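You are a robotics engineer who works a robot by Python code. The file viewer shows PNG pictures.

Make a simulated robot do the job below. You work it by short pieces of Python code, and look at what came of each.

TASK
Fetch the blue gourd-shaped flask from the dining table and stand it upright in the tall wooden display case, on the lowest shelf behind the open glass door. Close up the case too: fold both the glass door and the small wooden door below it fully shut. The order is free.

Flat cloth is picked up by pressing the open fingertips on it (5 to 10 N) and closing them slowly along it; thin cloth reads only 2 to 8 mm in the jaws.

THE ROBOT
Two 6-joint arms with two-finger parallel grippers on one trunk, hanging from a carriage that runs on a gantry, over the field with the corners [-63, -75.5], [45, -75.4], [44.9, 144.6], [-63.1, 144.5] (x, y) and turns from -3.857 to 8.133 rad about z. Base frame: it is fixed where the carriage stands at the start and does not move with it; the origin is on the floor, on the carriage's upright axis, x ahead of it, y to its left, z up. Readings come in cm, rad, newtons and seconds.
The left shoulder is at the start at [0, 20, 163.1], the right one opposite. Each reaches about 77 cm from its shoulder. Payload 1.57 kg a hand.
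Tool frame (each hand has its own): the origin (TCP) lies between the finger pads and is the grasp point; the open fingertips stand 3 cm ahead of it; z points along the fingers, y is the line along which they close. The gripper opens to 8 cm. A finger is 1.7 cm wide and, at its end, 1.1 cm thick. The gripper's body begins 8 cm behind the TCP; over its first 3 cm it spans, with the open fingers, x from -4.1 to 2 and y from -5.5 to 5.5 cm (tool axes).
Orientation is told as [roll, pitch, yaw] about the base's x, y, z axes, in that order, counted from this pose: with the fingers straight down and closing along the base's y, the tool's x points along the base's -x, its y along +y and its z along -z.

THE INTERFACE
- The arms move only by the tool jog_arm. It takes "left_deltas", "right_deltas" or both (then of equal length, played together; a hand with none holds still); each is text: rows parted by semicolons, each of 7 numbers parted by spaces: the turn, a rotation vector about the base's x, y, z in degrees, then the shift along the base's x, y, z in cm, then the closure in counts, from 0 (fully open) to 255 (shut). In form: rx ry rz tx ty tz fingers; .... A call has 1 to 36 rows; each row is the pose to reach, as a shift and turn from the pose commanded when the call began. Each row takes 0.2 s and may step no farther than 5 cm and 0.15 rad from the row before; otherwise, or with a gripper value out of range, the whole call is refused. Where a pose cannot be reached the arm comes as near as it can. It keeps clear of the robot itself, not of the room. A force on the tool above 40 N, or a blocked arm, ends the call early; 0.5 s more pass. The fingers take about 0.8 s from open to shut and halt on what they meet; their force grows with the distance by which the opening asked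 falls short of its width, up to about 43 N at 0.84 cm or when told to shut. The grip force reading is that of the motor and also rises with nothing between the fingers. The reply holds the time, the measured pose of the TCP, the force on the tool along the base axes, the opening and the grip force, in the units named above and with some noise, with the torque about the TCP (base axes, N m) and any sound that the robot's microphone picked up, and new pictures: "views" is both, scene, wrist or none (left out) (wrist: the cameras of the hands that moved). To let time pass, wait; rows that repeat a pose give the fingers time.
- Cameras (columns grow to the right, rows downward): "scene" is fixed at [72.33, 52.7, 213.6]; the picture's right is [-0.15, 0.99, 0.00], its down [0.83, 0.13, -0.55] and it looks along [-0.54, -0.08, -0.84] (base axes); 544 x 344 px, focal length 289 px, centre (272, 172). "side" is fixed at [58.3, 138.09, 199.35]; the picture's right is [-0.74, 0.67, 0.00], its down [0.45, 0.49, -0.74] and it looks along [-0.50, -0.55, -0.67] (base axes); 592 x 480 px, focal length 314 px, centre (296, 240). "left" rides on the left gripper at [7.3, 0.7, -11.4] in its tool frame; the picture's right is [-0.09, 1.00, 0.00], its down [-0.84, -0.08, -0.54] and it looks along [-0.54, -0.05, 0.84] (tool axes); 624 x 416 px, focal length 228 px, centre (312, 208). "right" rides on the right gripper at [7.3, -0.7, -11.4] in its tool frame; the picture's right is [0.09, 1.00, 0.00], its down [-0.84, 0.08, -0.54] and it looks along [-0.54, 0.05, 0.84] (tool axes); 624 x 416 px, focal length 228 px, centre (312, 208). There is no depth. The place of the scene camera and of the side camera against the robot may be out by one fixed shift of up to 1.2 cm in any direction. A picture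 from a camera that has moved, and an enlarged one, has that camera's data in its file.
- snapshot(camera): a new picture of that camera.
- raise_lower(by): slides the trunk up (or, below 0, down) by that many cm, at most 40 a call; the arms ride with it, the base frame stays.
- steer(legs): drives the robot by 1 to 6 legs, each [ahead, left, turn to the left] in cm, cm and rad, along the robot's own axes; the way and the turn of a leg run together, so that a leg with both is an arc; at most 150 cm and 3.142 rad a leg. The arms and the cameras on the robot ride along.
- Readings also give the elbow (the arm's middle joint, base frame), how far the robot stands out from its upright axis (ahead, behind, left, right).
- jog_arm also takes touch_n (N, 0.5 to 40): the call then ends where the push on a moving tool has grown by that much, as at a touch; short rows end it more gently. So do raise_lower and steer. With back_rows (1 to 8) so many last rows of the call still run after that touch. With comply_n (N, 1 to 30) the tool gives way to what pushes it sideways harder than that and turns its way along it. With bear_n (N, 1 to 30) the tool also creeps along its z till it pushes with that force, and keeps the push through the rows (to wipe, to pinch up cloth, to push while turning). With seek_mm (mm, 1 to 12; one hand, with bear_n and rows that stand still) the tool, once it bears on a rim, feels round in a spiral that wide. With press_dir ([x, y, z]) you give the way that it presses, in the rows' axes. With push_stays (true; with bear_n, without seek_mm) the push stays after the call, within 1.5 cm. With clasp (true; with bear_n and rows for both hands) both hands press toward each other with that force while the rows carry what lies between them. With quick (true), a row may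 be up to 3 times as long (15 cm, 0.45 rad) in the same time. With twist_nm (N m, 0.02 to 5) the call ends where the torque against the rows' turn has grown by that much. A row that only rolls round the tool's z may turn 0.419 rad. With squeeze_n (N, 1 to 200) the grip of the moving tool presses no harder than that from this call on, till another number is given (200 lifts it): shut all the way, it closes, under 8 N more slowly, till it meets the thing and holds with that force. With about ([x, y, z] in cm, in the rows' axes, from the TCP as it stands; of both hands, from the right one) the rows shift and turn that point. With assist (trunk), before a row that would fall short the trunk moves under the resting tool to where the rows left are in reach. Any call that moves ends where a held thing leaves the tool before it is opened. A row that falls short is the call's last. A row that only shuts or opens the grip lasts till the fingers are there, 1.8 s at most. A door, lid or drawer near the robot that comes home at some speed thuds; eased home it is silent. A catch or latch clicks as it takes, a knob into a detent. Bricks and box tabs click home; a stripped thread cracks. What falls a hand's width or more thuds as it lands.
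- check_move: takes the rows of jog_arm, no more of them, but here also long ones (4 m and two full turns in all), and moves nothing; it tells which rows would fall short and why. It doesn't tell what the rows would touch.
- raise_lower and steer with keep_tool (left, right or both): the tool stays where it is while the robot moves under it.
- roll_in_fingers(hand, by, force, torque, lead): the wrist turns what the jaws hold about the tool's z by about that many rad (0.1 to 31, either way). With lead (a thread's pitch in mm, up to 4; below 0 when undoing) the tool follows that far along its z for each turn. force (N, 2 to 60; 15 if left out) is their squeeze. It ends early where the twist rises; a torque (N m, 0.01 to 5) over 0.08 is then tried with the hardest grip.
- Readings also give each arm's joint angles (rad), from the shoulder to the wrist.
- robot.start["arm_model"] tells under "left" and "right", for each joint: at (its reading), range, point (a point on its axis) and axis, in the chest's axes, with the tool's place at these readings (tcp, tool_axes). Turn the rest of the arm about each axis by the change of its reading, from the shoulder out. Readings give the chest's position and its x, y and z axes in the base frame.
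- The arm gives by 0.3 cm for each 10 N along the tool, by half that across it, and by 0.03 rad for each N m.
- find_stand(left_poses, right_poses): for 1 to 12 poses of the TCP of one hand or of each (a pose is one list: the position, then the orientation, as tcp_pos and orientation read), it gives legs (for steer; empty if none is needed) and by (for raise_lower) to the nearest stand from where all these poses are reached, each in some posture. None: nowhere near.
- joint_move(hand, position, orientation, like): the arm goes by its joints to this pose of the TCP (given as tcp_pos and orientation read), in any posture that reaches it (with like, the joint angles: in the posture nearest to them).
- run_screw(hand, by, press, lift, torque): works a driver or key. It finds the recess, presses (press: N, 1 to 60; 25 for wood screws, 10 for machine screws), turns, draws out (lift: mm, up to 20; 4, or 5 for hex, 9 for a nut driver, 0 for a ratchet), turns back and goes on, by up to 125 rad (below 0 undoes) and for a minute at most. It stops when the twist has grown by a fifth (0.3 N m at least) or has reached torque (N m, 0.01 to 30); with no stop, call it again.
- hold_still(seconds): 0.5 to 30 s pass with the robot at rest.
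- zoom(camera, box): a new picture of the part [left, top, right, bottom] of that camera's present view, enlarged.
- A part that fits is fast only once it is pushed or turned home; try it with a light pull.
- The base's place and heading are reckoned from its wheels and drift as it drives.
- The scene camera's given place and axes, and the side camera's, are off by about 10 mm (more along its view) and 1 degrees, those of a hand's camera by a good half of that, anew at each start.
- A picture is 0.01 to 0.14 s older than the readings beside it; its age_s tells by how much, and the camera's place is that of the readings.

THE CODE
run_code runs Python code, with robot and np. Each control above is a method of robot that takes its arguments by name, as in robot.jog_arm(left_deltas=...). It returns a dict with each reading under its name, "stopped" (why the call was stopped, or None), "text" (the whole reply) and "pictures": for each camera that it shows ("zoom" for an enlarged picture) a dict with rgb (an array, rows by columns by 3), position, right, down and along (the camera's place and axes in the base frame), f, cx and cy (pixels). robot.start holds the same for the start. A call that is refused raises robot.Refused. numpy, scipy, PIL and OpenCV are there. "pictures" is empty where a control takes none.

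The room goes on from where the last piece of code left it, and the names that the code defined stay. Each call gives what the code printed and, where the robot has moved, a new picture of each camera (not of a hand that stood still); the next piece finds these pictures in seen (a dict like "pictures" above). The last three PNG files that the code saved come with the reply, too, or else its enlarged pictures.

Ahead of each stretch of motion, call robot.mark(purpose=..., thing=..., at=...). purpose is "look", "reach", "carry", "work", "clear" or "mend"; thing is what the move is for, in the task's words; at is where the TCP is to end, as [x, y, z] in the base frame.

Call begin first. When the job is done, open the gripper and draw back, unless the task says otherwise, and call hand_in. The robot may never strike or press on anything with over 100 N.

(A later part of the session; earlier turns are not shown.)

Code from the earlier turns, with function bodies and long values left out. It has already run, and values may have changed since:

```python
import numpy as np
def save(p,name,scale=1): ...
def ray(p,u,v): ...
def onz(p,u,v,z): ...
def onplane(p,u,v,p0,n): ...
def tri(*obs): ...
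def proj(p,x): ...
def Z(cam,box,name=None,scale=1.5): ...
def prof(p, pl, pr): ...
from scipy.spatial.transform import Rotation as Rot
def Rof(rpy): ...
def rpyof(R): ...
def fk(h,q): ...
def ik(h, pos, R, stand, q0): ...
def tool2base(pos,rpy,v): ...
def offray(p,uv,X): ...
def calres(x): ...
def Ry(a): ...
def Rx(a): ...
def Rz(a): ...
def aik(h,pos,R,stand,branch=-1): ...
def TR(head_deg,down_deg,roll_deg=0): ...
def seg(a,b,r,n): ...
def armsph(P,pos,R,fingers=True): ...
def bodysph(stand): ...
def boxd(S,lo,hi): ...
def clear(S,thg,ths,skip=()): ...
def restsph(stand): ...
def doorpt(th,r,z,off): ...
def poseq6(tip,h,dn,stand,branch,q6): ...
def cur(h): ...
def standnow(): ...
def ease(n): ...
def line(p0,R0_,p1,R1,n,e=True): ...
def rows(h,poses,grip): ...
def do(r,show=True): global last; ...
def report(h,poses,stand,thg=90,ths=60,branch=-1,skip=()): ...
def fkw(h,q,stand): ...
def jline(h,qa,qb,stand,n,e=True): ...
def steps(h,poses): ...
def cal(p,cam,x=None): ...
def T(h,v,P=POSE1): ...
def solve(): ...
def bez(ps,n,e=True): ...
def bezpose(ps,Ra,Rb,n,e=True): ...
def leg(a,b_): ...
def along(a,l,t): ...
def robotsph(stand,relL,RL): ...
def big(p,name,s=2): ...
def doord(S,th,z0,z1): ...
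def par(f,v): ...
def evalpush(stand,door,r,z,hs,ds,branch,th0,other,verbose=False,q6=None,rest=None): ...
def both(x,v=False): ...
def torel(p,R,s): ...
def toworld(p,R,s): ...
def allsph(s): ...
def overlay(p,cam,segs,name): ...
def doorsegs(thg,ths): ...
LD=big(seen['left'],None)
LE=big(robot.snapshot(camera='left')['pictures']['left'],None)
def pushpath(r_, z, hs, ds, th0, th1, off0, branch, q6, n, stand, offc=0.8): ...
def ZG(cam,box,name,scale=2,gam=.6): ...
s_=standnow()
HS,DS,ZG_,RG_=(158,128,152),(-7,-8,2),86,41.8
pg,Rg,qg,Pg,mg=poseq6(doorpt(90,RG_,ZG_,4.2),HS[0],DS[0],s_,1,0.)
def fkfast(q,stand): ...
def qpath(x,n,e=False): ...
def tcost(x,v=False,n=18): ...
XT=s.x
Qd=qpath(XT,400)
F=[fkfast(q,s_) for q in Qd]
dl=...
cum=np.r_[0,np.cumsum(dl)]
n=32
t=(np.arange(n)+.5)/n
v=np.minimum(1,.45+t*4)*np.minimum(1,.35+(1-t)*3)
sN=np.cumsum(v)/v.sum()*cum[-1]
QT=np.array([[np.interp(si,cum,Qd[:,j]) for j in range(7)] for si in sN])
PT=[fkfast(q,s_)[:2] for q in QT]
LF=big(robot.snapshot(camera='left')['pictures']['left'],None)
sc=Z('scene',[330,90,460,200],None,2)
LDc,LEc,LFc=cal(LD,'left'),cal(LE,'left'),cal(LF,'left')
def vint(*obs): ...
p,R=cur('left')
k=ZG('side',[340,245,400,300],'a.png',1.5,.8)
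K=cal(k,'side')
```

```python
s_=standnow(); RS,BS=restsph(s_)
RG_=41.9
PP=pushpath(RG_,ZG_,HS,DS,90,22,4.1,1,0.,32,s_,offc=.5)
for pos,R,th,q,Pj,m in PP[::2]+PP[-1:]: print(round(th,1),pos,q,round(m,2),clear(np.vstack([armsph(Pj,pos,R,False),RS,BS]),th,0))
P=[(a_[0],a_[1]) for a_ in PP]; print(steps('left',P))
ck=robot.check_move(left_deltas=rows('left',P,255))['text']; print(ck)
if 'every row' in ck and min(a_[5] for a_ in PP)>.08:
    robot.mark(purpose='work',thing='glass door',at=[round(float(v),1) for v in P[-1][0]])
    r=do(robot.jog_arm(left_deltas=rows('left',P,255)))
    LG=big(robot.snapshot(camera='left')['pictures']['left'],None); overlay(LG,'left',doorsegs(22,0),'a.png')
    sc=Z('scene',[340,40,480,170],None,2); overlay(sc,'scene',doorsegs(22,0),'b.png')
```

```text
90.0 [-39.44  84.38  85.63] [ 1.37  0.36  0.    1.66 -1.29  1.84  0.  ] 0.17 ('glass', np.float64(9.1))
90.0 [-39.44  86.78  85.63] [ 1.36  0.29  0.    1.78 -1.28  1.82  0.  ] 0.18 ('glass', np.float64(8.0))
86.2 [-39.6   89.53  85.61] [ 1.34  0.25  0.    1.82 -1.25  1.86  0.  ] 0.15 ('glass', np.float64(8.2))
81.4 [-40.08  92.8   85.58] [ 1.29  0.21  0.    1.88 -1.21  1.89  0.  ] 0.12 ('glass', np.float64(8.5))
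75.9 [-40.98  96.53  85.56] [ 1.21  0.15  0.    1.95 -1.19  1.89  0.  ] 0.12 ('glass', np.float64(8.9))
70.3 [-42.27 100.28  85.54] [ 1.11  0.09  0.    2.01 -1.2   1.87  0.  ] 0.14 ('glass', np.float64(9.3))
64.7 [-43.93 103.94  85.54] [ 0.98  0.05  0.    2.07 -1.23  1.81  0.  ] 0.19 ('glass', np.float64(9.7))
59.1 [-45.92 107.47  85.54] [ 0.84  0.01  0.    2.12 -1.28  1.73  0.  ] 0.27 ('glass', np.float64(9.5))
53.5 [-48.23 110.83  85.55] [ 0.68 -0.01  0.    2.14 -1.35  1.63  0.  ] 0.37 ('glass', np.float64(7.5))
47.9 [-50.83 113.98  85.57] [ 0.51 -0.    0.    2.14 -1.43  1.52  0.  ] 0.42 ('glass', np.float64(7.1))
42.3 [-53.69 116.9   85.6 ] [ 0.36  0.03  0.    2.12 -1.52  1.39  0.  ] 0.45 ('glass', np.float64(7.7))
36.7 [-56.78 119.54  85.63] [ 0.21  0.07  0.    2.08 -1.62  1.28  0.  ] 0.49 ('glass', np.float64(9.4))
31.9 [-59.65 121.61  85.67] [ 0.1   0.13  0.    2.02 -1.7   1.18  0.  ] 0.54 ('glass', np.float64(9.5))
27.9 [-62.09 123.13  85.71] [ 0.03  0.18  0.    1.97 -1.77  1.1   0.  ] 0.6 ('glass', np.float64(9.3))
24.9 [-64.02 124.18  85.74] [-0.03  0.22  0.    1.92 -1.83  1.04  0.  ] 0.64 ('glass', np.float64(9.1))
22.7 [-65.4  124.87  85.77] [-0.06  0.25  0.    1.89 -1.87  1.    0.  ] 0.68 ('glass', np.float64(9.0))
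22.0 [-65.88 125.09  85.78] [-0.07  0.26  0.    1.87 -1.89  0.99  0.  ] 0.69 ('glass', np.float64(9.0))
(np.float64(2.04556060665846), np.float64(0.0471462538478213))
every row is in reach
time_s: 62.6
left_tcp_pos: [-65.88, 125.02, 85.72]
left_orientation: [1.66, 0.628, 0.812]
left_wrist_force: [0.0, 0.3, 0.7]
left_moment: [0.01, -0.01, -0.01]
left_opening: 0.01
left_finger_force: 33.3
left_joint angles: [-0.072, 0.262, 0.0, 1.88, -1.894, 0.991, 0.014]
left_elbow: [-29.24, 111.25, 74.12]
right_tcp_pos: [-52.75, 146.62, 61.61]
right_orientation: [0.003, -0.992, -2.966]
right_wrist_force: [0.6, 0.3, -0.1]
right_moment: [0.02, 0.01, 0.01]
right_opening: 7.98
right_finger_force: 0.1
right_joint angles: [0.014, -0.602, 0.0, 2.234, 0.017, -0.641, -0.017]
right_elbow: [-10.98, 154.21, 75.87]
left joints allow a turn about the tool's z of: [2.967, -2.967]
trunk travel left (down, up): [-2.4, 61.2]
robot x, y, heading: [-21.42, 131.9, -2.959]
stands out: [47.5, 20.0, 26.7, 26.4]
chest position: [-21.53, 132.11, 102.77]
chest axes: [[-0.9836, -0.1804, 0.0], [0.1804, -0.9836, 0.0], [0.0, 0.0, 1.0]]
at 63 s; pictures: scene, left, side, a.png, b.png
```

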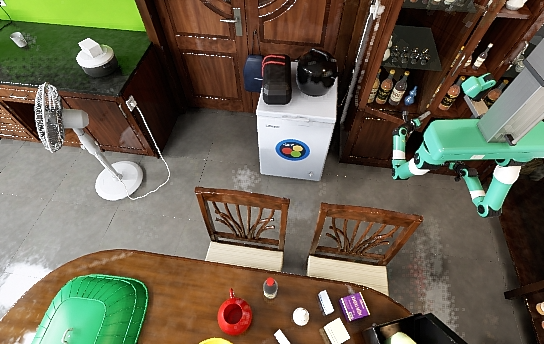

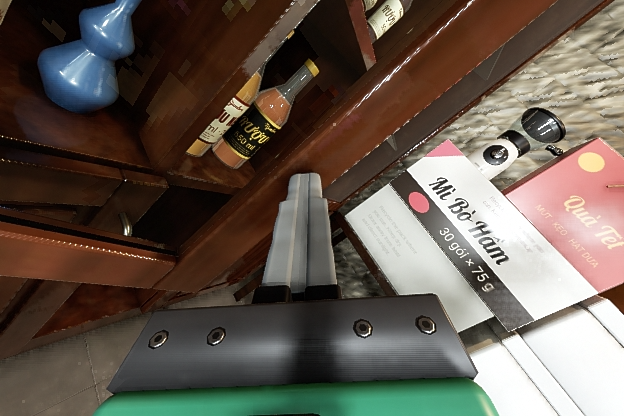

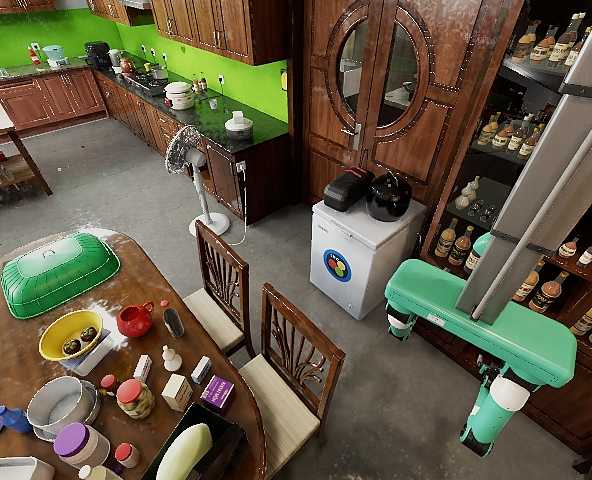

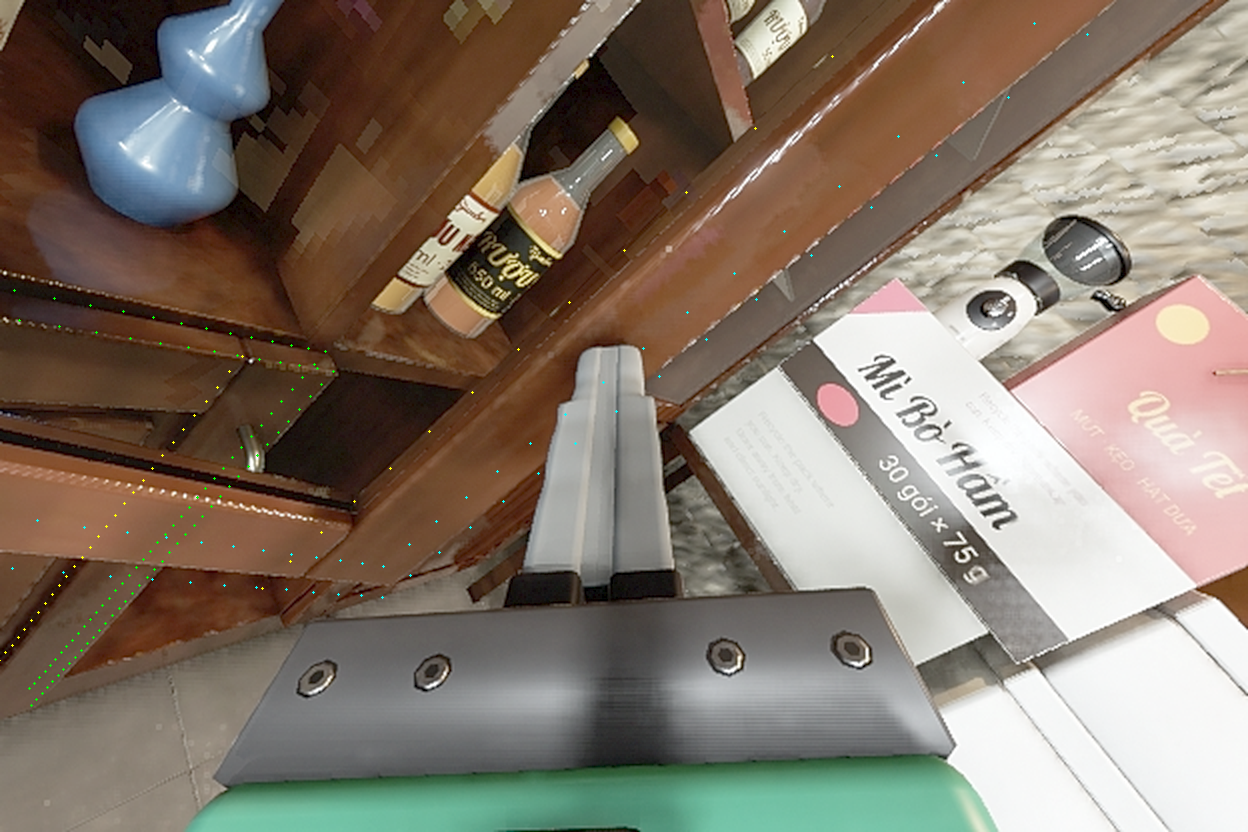

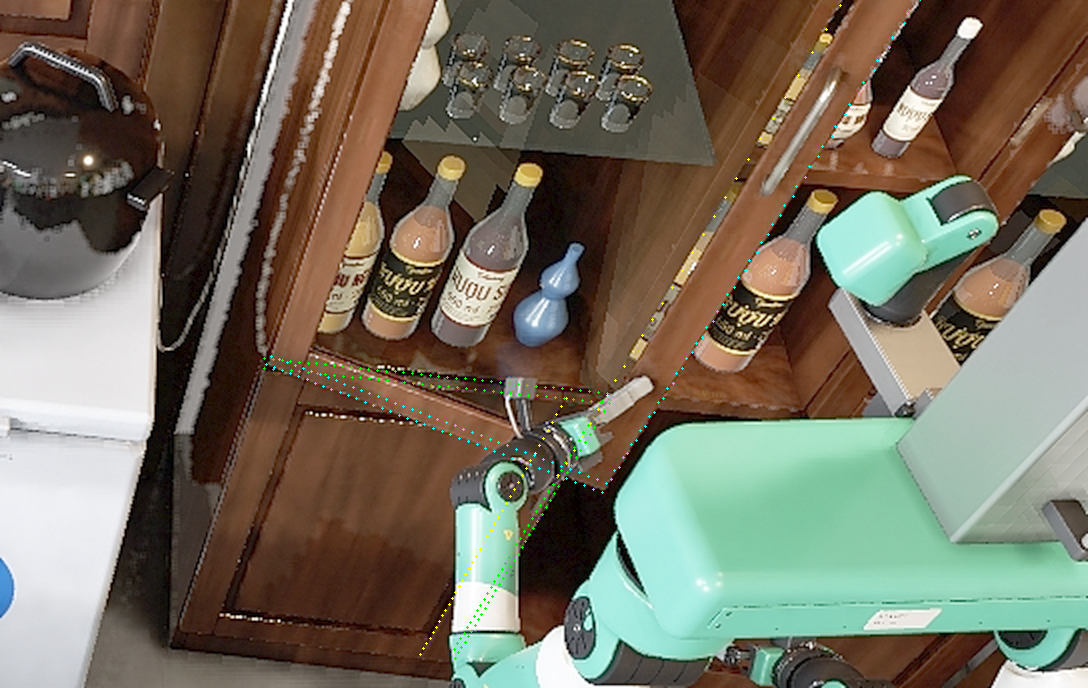

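```python
n=16; t=(np.arange(n)+.5)/n; v=np.minimum(1,.5+t*4)*np.minimum(1,.2+(1-t)*1.7); sN=np.cumsum(v)/v.sum()
P=[]
for si in sN:
    th=22-(22-2.3)*si; f=1-th/90
    pos,R,q,Pj,m=poseq6(doorpt(th,RG_-.1*si,ZG_,.5),par(f,HS),par(f,DS),s_,1,0.); P.append((pos,R))
print(q,m,steps('left',P))
ck=robot.check_move(left_deltas=rows('left',P,255))['text']; print(ck)
if 'every row' in ck:
    robot.mark(purpose='work',thing='glass door',at=[round(float(v),1) for v in P[-1][0]])
    r=do(robot.jog_arm(left_deltas=rows('left',P,255)))
    m1=ZG('left',[100,0,460,300],'a.png')
    m2=ZG('right',[280,200,430,330],'b.png')
    m3=ZG('scene',[360,85,440,135],'c.png')
```

```text
[-0.3   0.59  0.    1.42 -2.36  0.61  0.  ] 0.49775374469247335 (np.float64(1.129725729368301), np.float64(0.034050753064562976))
every row is in reach
time_s: 66.1
left_tcp_pos: [-79.42, 128.96, 86.13]
left_orientation: [1.54, 0.88, 1.016]
left_wrist_force: [0.2, -0.1, -0.7]
left_moment: [0.01, 0.0, 0.01]
left_opening: 0.01
left_finger_force: 33.4
left_joint angles: [-0.304, 0.593, 0.0, 1.426, -2.379, 0.613, 0.019]
left_elbow: [-37.15, 114.9, 79.58]
right_tcp_pos: [-52.75, 146.63, 61.61]
right_orientation: [0.003, -0.992, -2.966]
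right_wrist_force: [0.2, 0.1, -0.2]
right_moment: [-0.01, -0.03, 0.0]
right_opening: 7.98
right_finger_force: 0.1
right_joint angles: [0.014, -0.602, 0.0, 2.234, 0.017, -0.641, -0.017]
right_elbow: [-10.98, 154.21, 75.87]
left joints allow a turn about the tool's z of: [2.967, -2.967]
trunk travel left (down, up): [-2.4, 61.2]
robot x, y, heading: [-21.42, 131.9, -2.959]
stands out: [60.5, 20.0, 27.9, 26.4]
chest position: [-21.53, 132.11, 102.77]
chest axes: [[-0.9836, -0.1804, 0.0], [0.1804, -0.9836, -0.0001], [0.0, 0.0, 1.0]]
heard: click
at 66 s; pictures: scene, left, side, a.png, b.png, c.png
```

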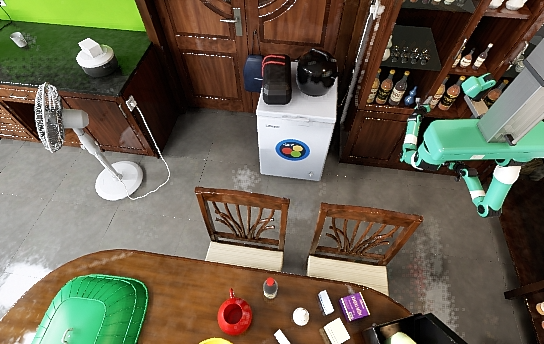

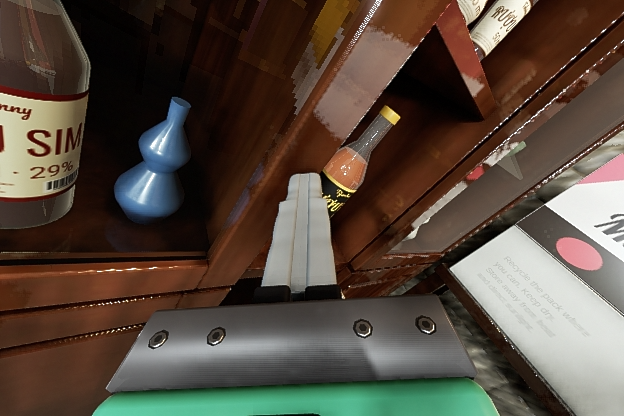

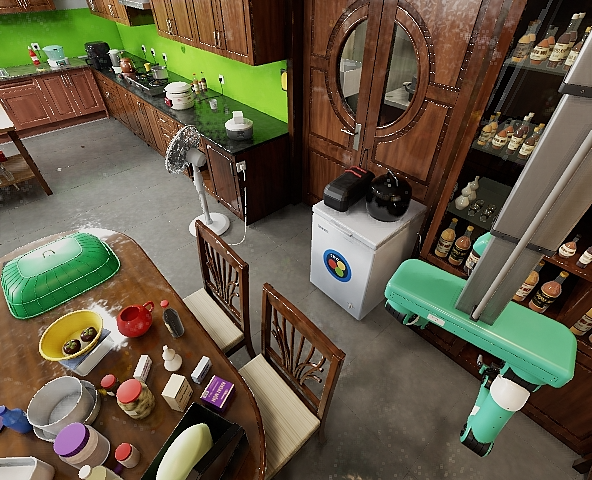

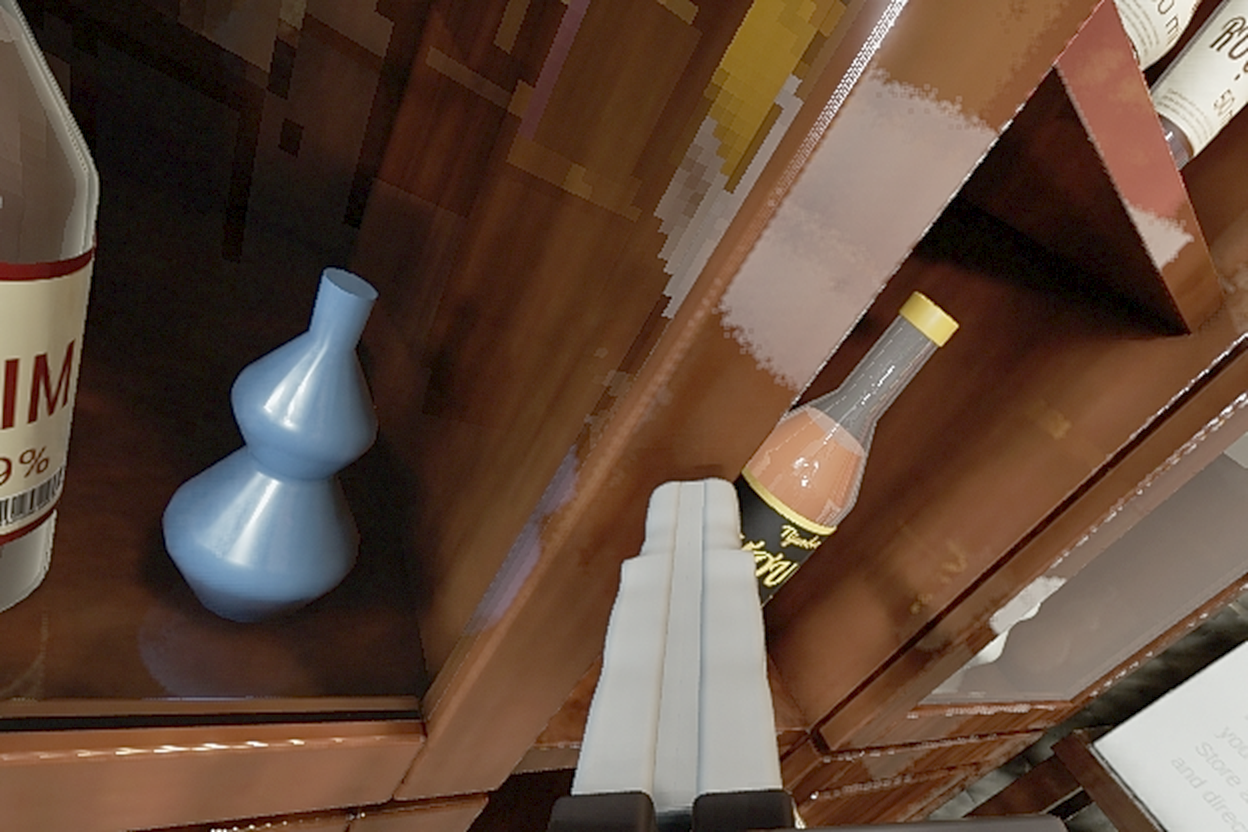

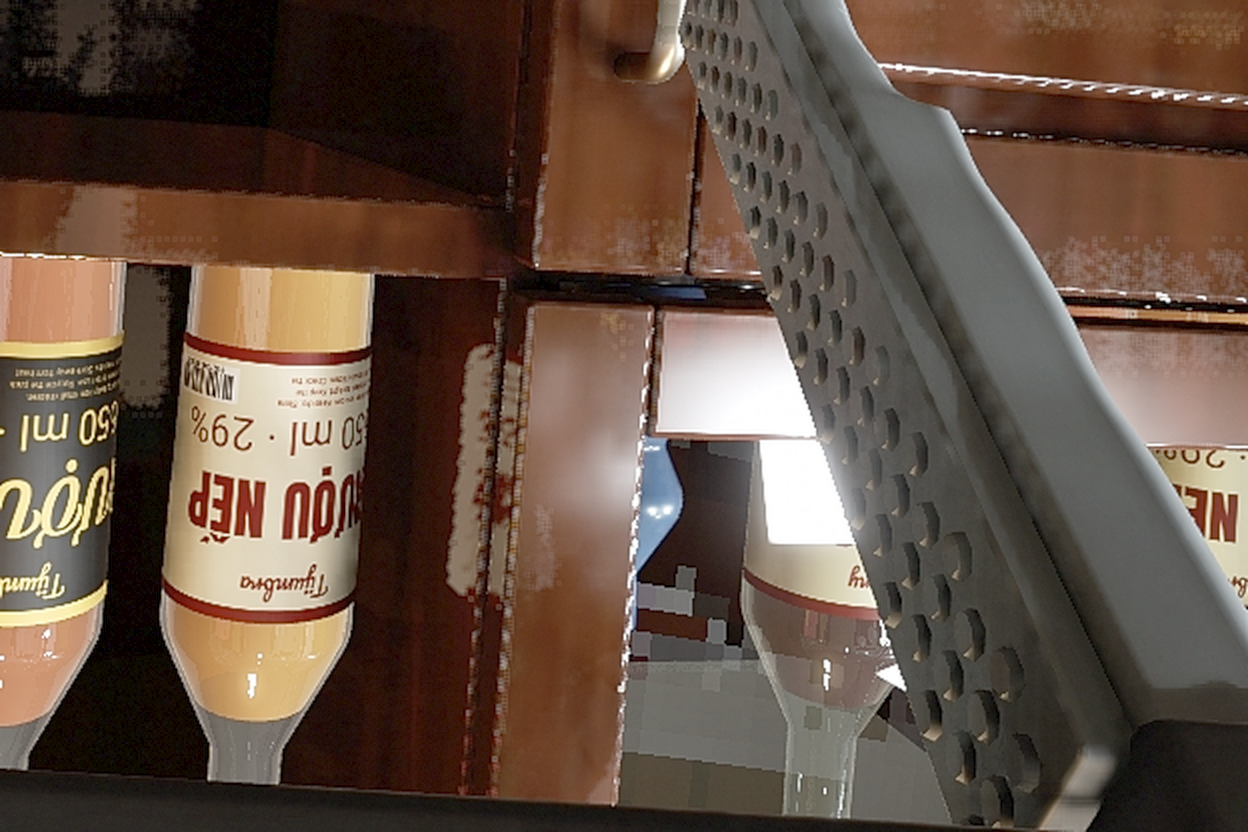

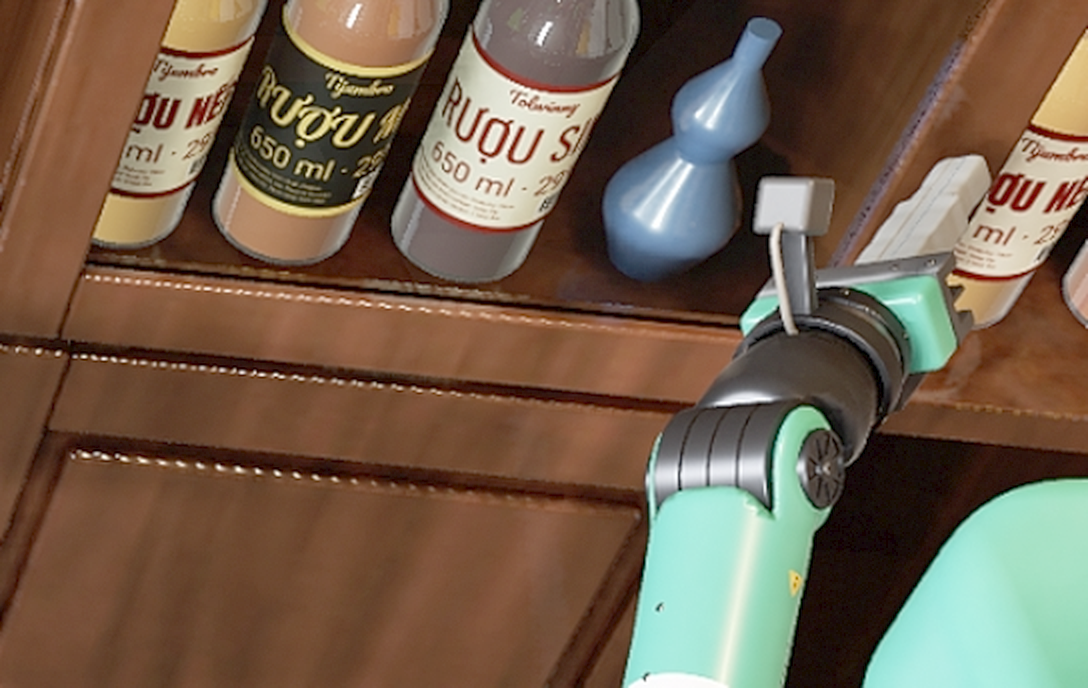

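```python
M1,M2=cal(m1,'left'),cal(m2,'right')
print('glass joint',tri((M1,395,798),(M2,655,309)),'small joint',tri((M1,351,817),(M2,690,277)))
n1=ZG('left',[0,250,270,370],'a.png')
n2=ZG('right',[140,205,530,275],'b.png')
n3=ZG('scene',[356,98,412,122],'c.png')
```

```text
glass joint (array([-83.86, 128.57,  68.67]), [0.42, 0.42]) small joint (array([-83.88, 127.37,  67.53]), [0.39, 0.39])
at 66 s; pictures: a.png, b.png, c.png
```

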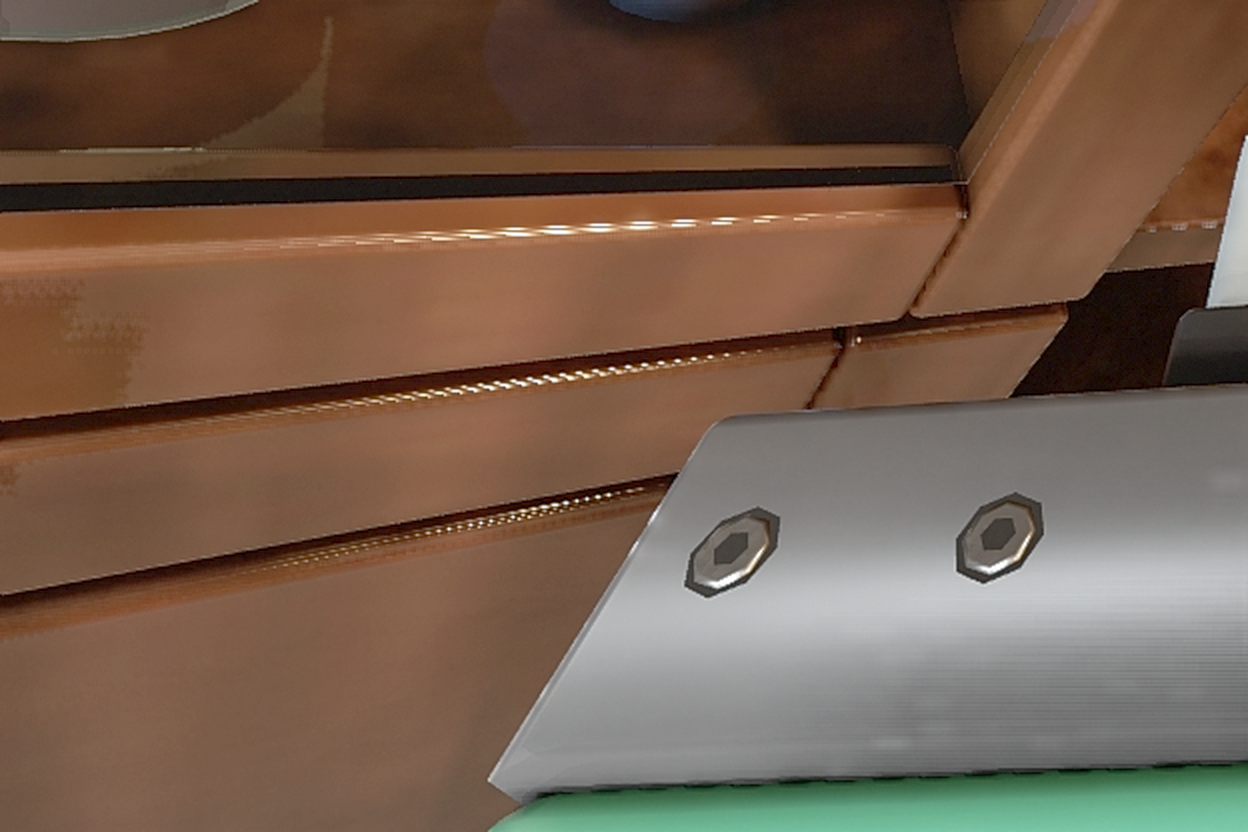

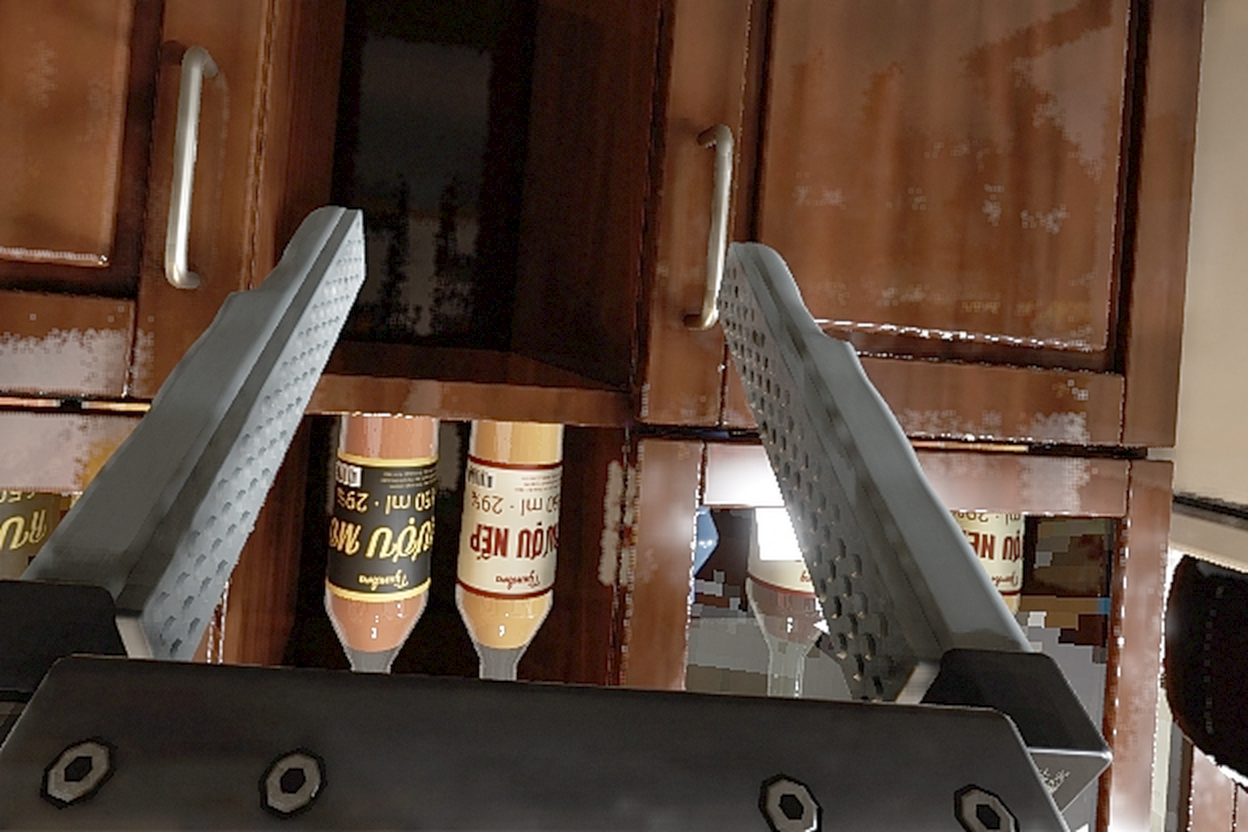

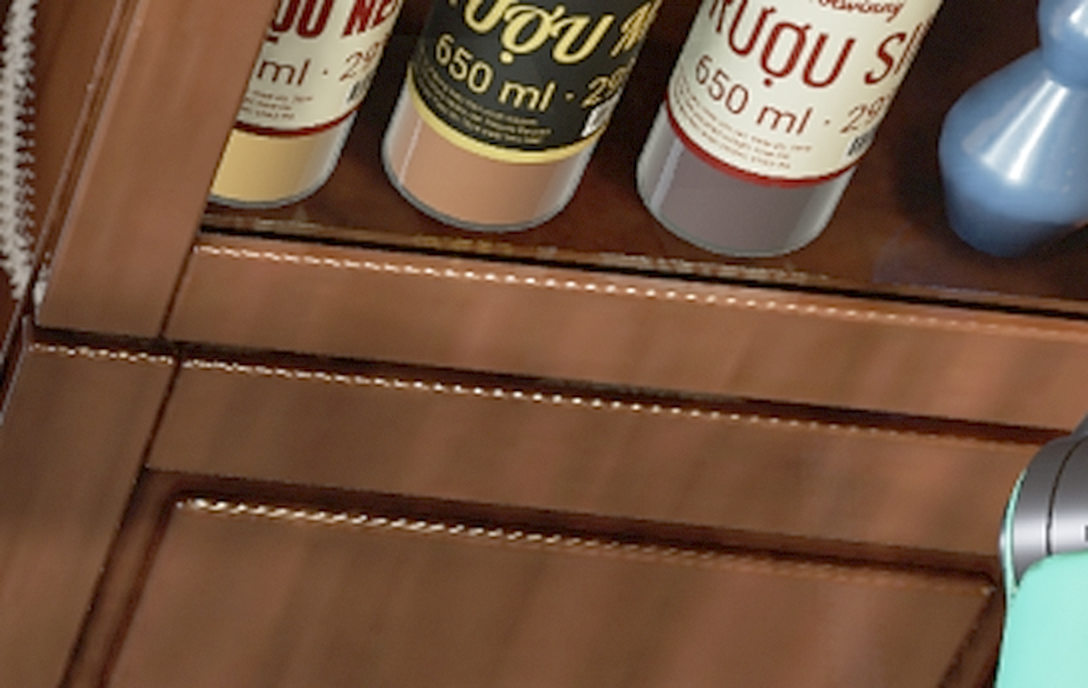

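```python
p0,Rc=cur('left')
pe,Re,qe,Pj,m=poseq6(np.array([-64.,125.,84.]),155,0,s_,1,0.)
P=line(p0,Rc,pe,Re,9)
for p,R in P:
    q,Pj,ov,m=aik('left',p,R,s_,1); print(p,q,round(m,2),clear(armsph(Pj,p,R),0,0))
g=[255,200,120,40,0,0,0,0,0]
ck=robot.check_move(left_deltas=rows('left',P,g))['text']; print(ck)
if 'every row' in ck:
    robot.mark(purpose='clear',thing='glass door',at=[round(float(v),1) for v in pe])
    r=do(robot.jog_arm(left_deltas=rows('left',P,g),squeeze_n=200))
    ZG('scene',[335,30,475,170],'a.png',2,.8)
    ZG('side',[0,200,360,480],'b.png',2,1)
```

```text
[-78.1  128.58  85.98] [-0.3   0.55  0.    1.5  -2.41  0.63  0.03] 0.45 ('glass', np.float64(2.8))
[-76.26 128.05  85.76] [-0.3   0.48  0.    1.61 -2.45  0.66  0.06] 0.41 ('glass', np.float64(4.6))
[-74.05 127.41  85.5 ] [-0.29  0.4   0.    1.73 -2.5   0.68  0.08] 0.37 ('glass', np.float64(6.8))
[-71.61 126.71  85.21] [-0.29  0.32  0.    1.85 -2.53  0.71  0.09] 0.33 ('glass', np.float64(9.2))
[-69.09 125.98  84.92] [-0.28  0.24  0.    1.96 -2.56  0.73  0.08] 0.3 ('glass', np.float64(11.7))
[-66.66 125.28  84.63] [-0.28  0.15  0.    2.06 -2.58  0.74  0.07] 0.29 ('glass', np.float64(14.2))
[-64.44 124.64  84.37] [-0.27  0.08  0.    2.15 -2.59  0.74  0.05] 0.28 ('glass', np.float64(16.4))
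[-62.6  124.11  84.15] [-0.26  0.01  0.    2.21 -2.59  0.74  0.02] 0.27 ('chair2', np.float64(18.1))
[-61.28 123.73  84.  ] [-0.26 -0.03  0.    2.26 -2.59  0.73  0.  ] 0.28 ('chair2', np.float64(18.1))
every row is in reach
time_s: 68.5
left_tcp_pos: [-61.28, 123.5, 84.06]
left_orientation: [1.57, 1.145, 1.133]
left_wrist_force: [-0.5, 0.0, 0.1]
left_moment: [0.04, 0.0, -0.02]
left_opening: 8.0
left_finger_force: 0.0
left_joint angles: [-0.255, -0.033, 0.0, 2.267, -2.587, 0.744, -0.003]
left_elbow: [-20.19, 112.58, 72.21]
right_tcp_pos: [-52.76, 146.61, 61.62]
right_orientation: [0.005, -0.992, -2.966]
right_wrist_force: [0.3, 0.2, -0.1]
right_moment: [0.0, 0.01, -0.02]
right_opening: 7.98
right_finger_force: 0.0
right_joint angles: [0.014, -0.602, 0.0, 2.234, 0.019, -0.641, -0.019]
right_elbow: [-10.98, 154.21, 75.87]
left joints allow a turn about the tool's z of: [2.967, -2.967]
trunk travel left (down, up): [-2.4, 61.2]
robot x, y, heading: [-21.42, 131.9, -2.959]
stands out: [45.9, 20.0, 27.7, 26.4]
chest position: [-21.54, 132.11, 102.77]
chest axes: [[-0.9836, -0.1804, 0.0001], [0.1804, -0.9836, 0.0], [0.0001, 0.0, 1.0]]
at 68 s; pictures: scene, left, side, a.png, b.png
```

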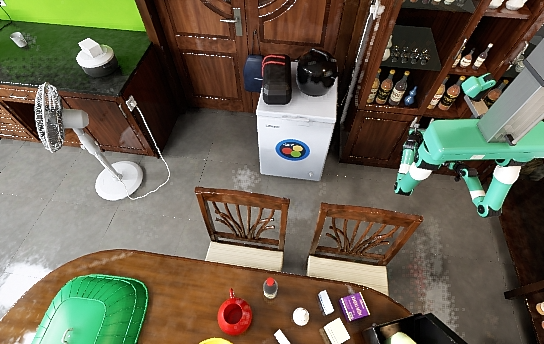

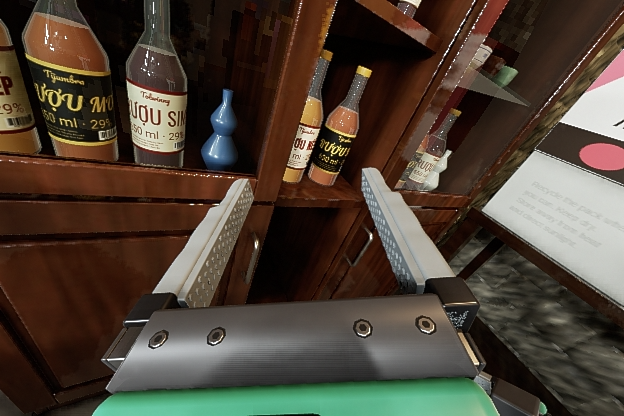

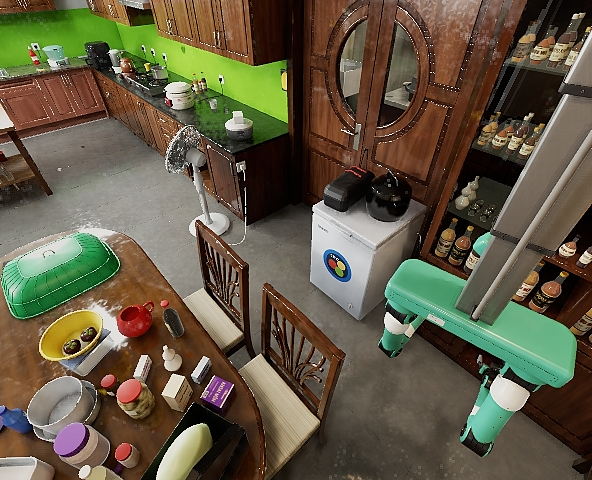

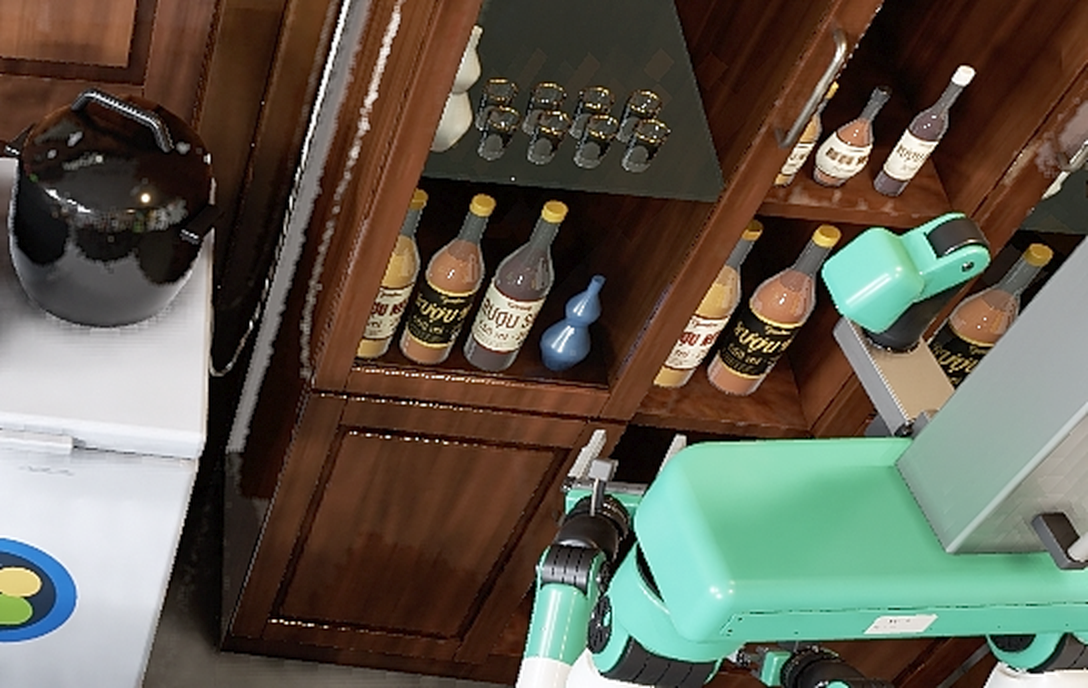

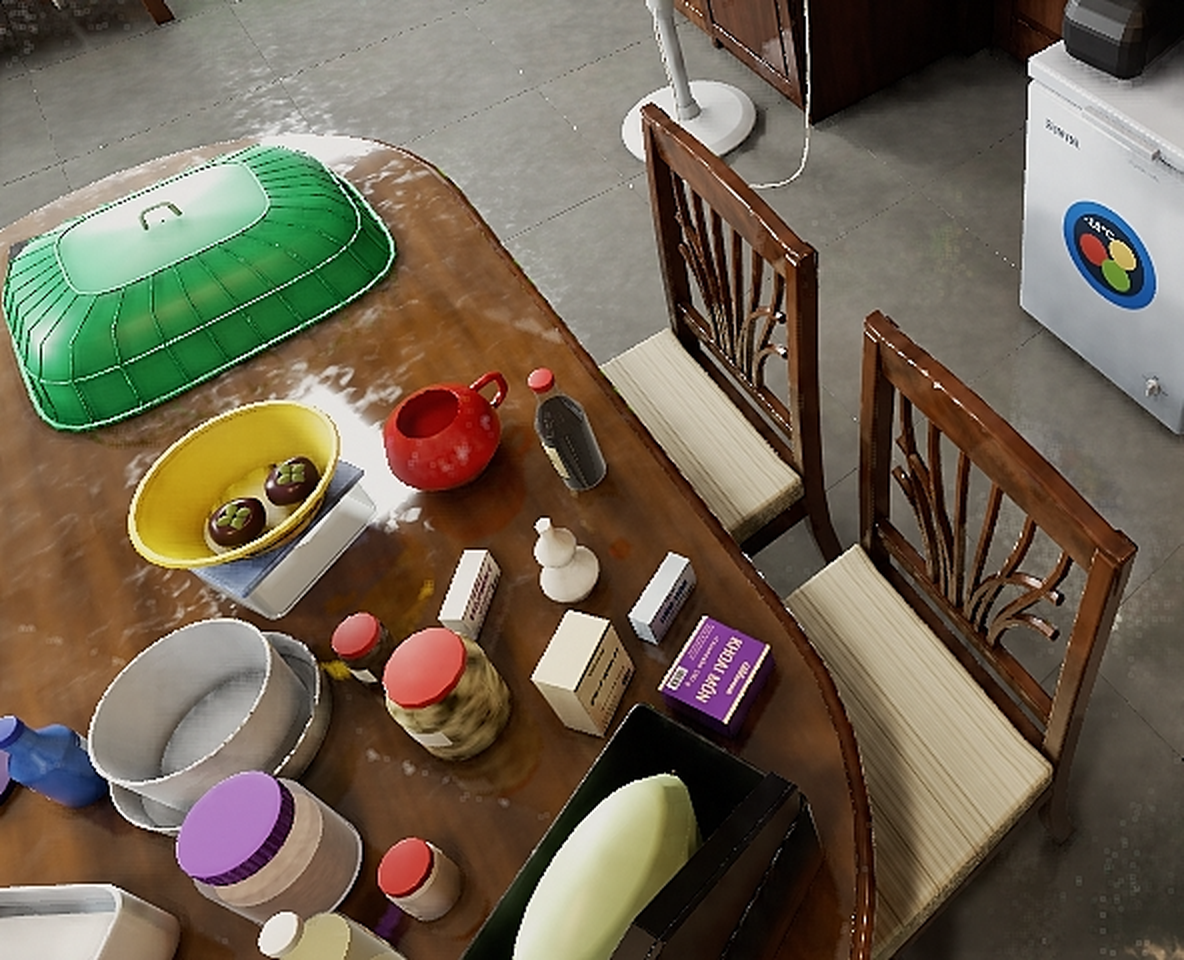

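Request:
hand_in()

```text
Handed in.
```

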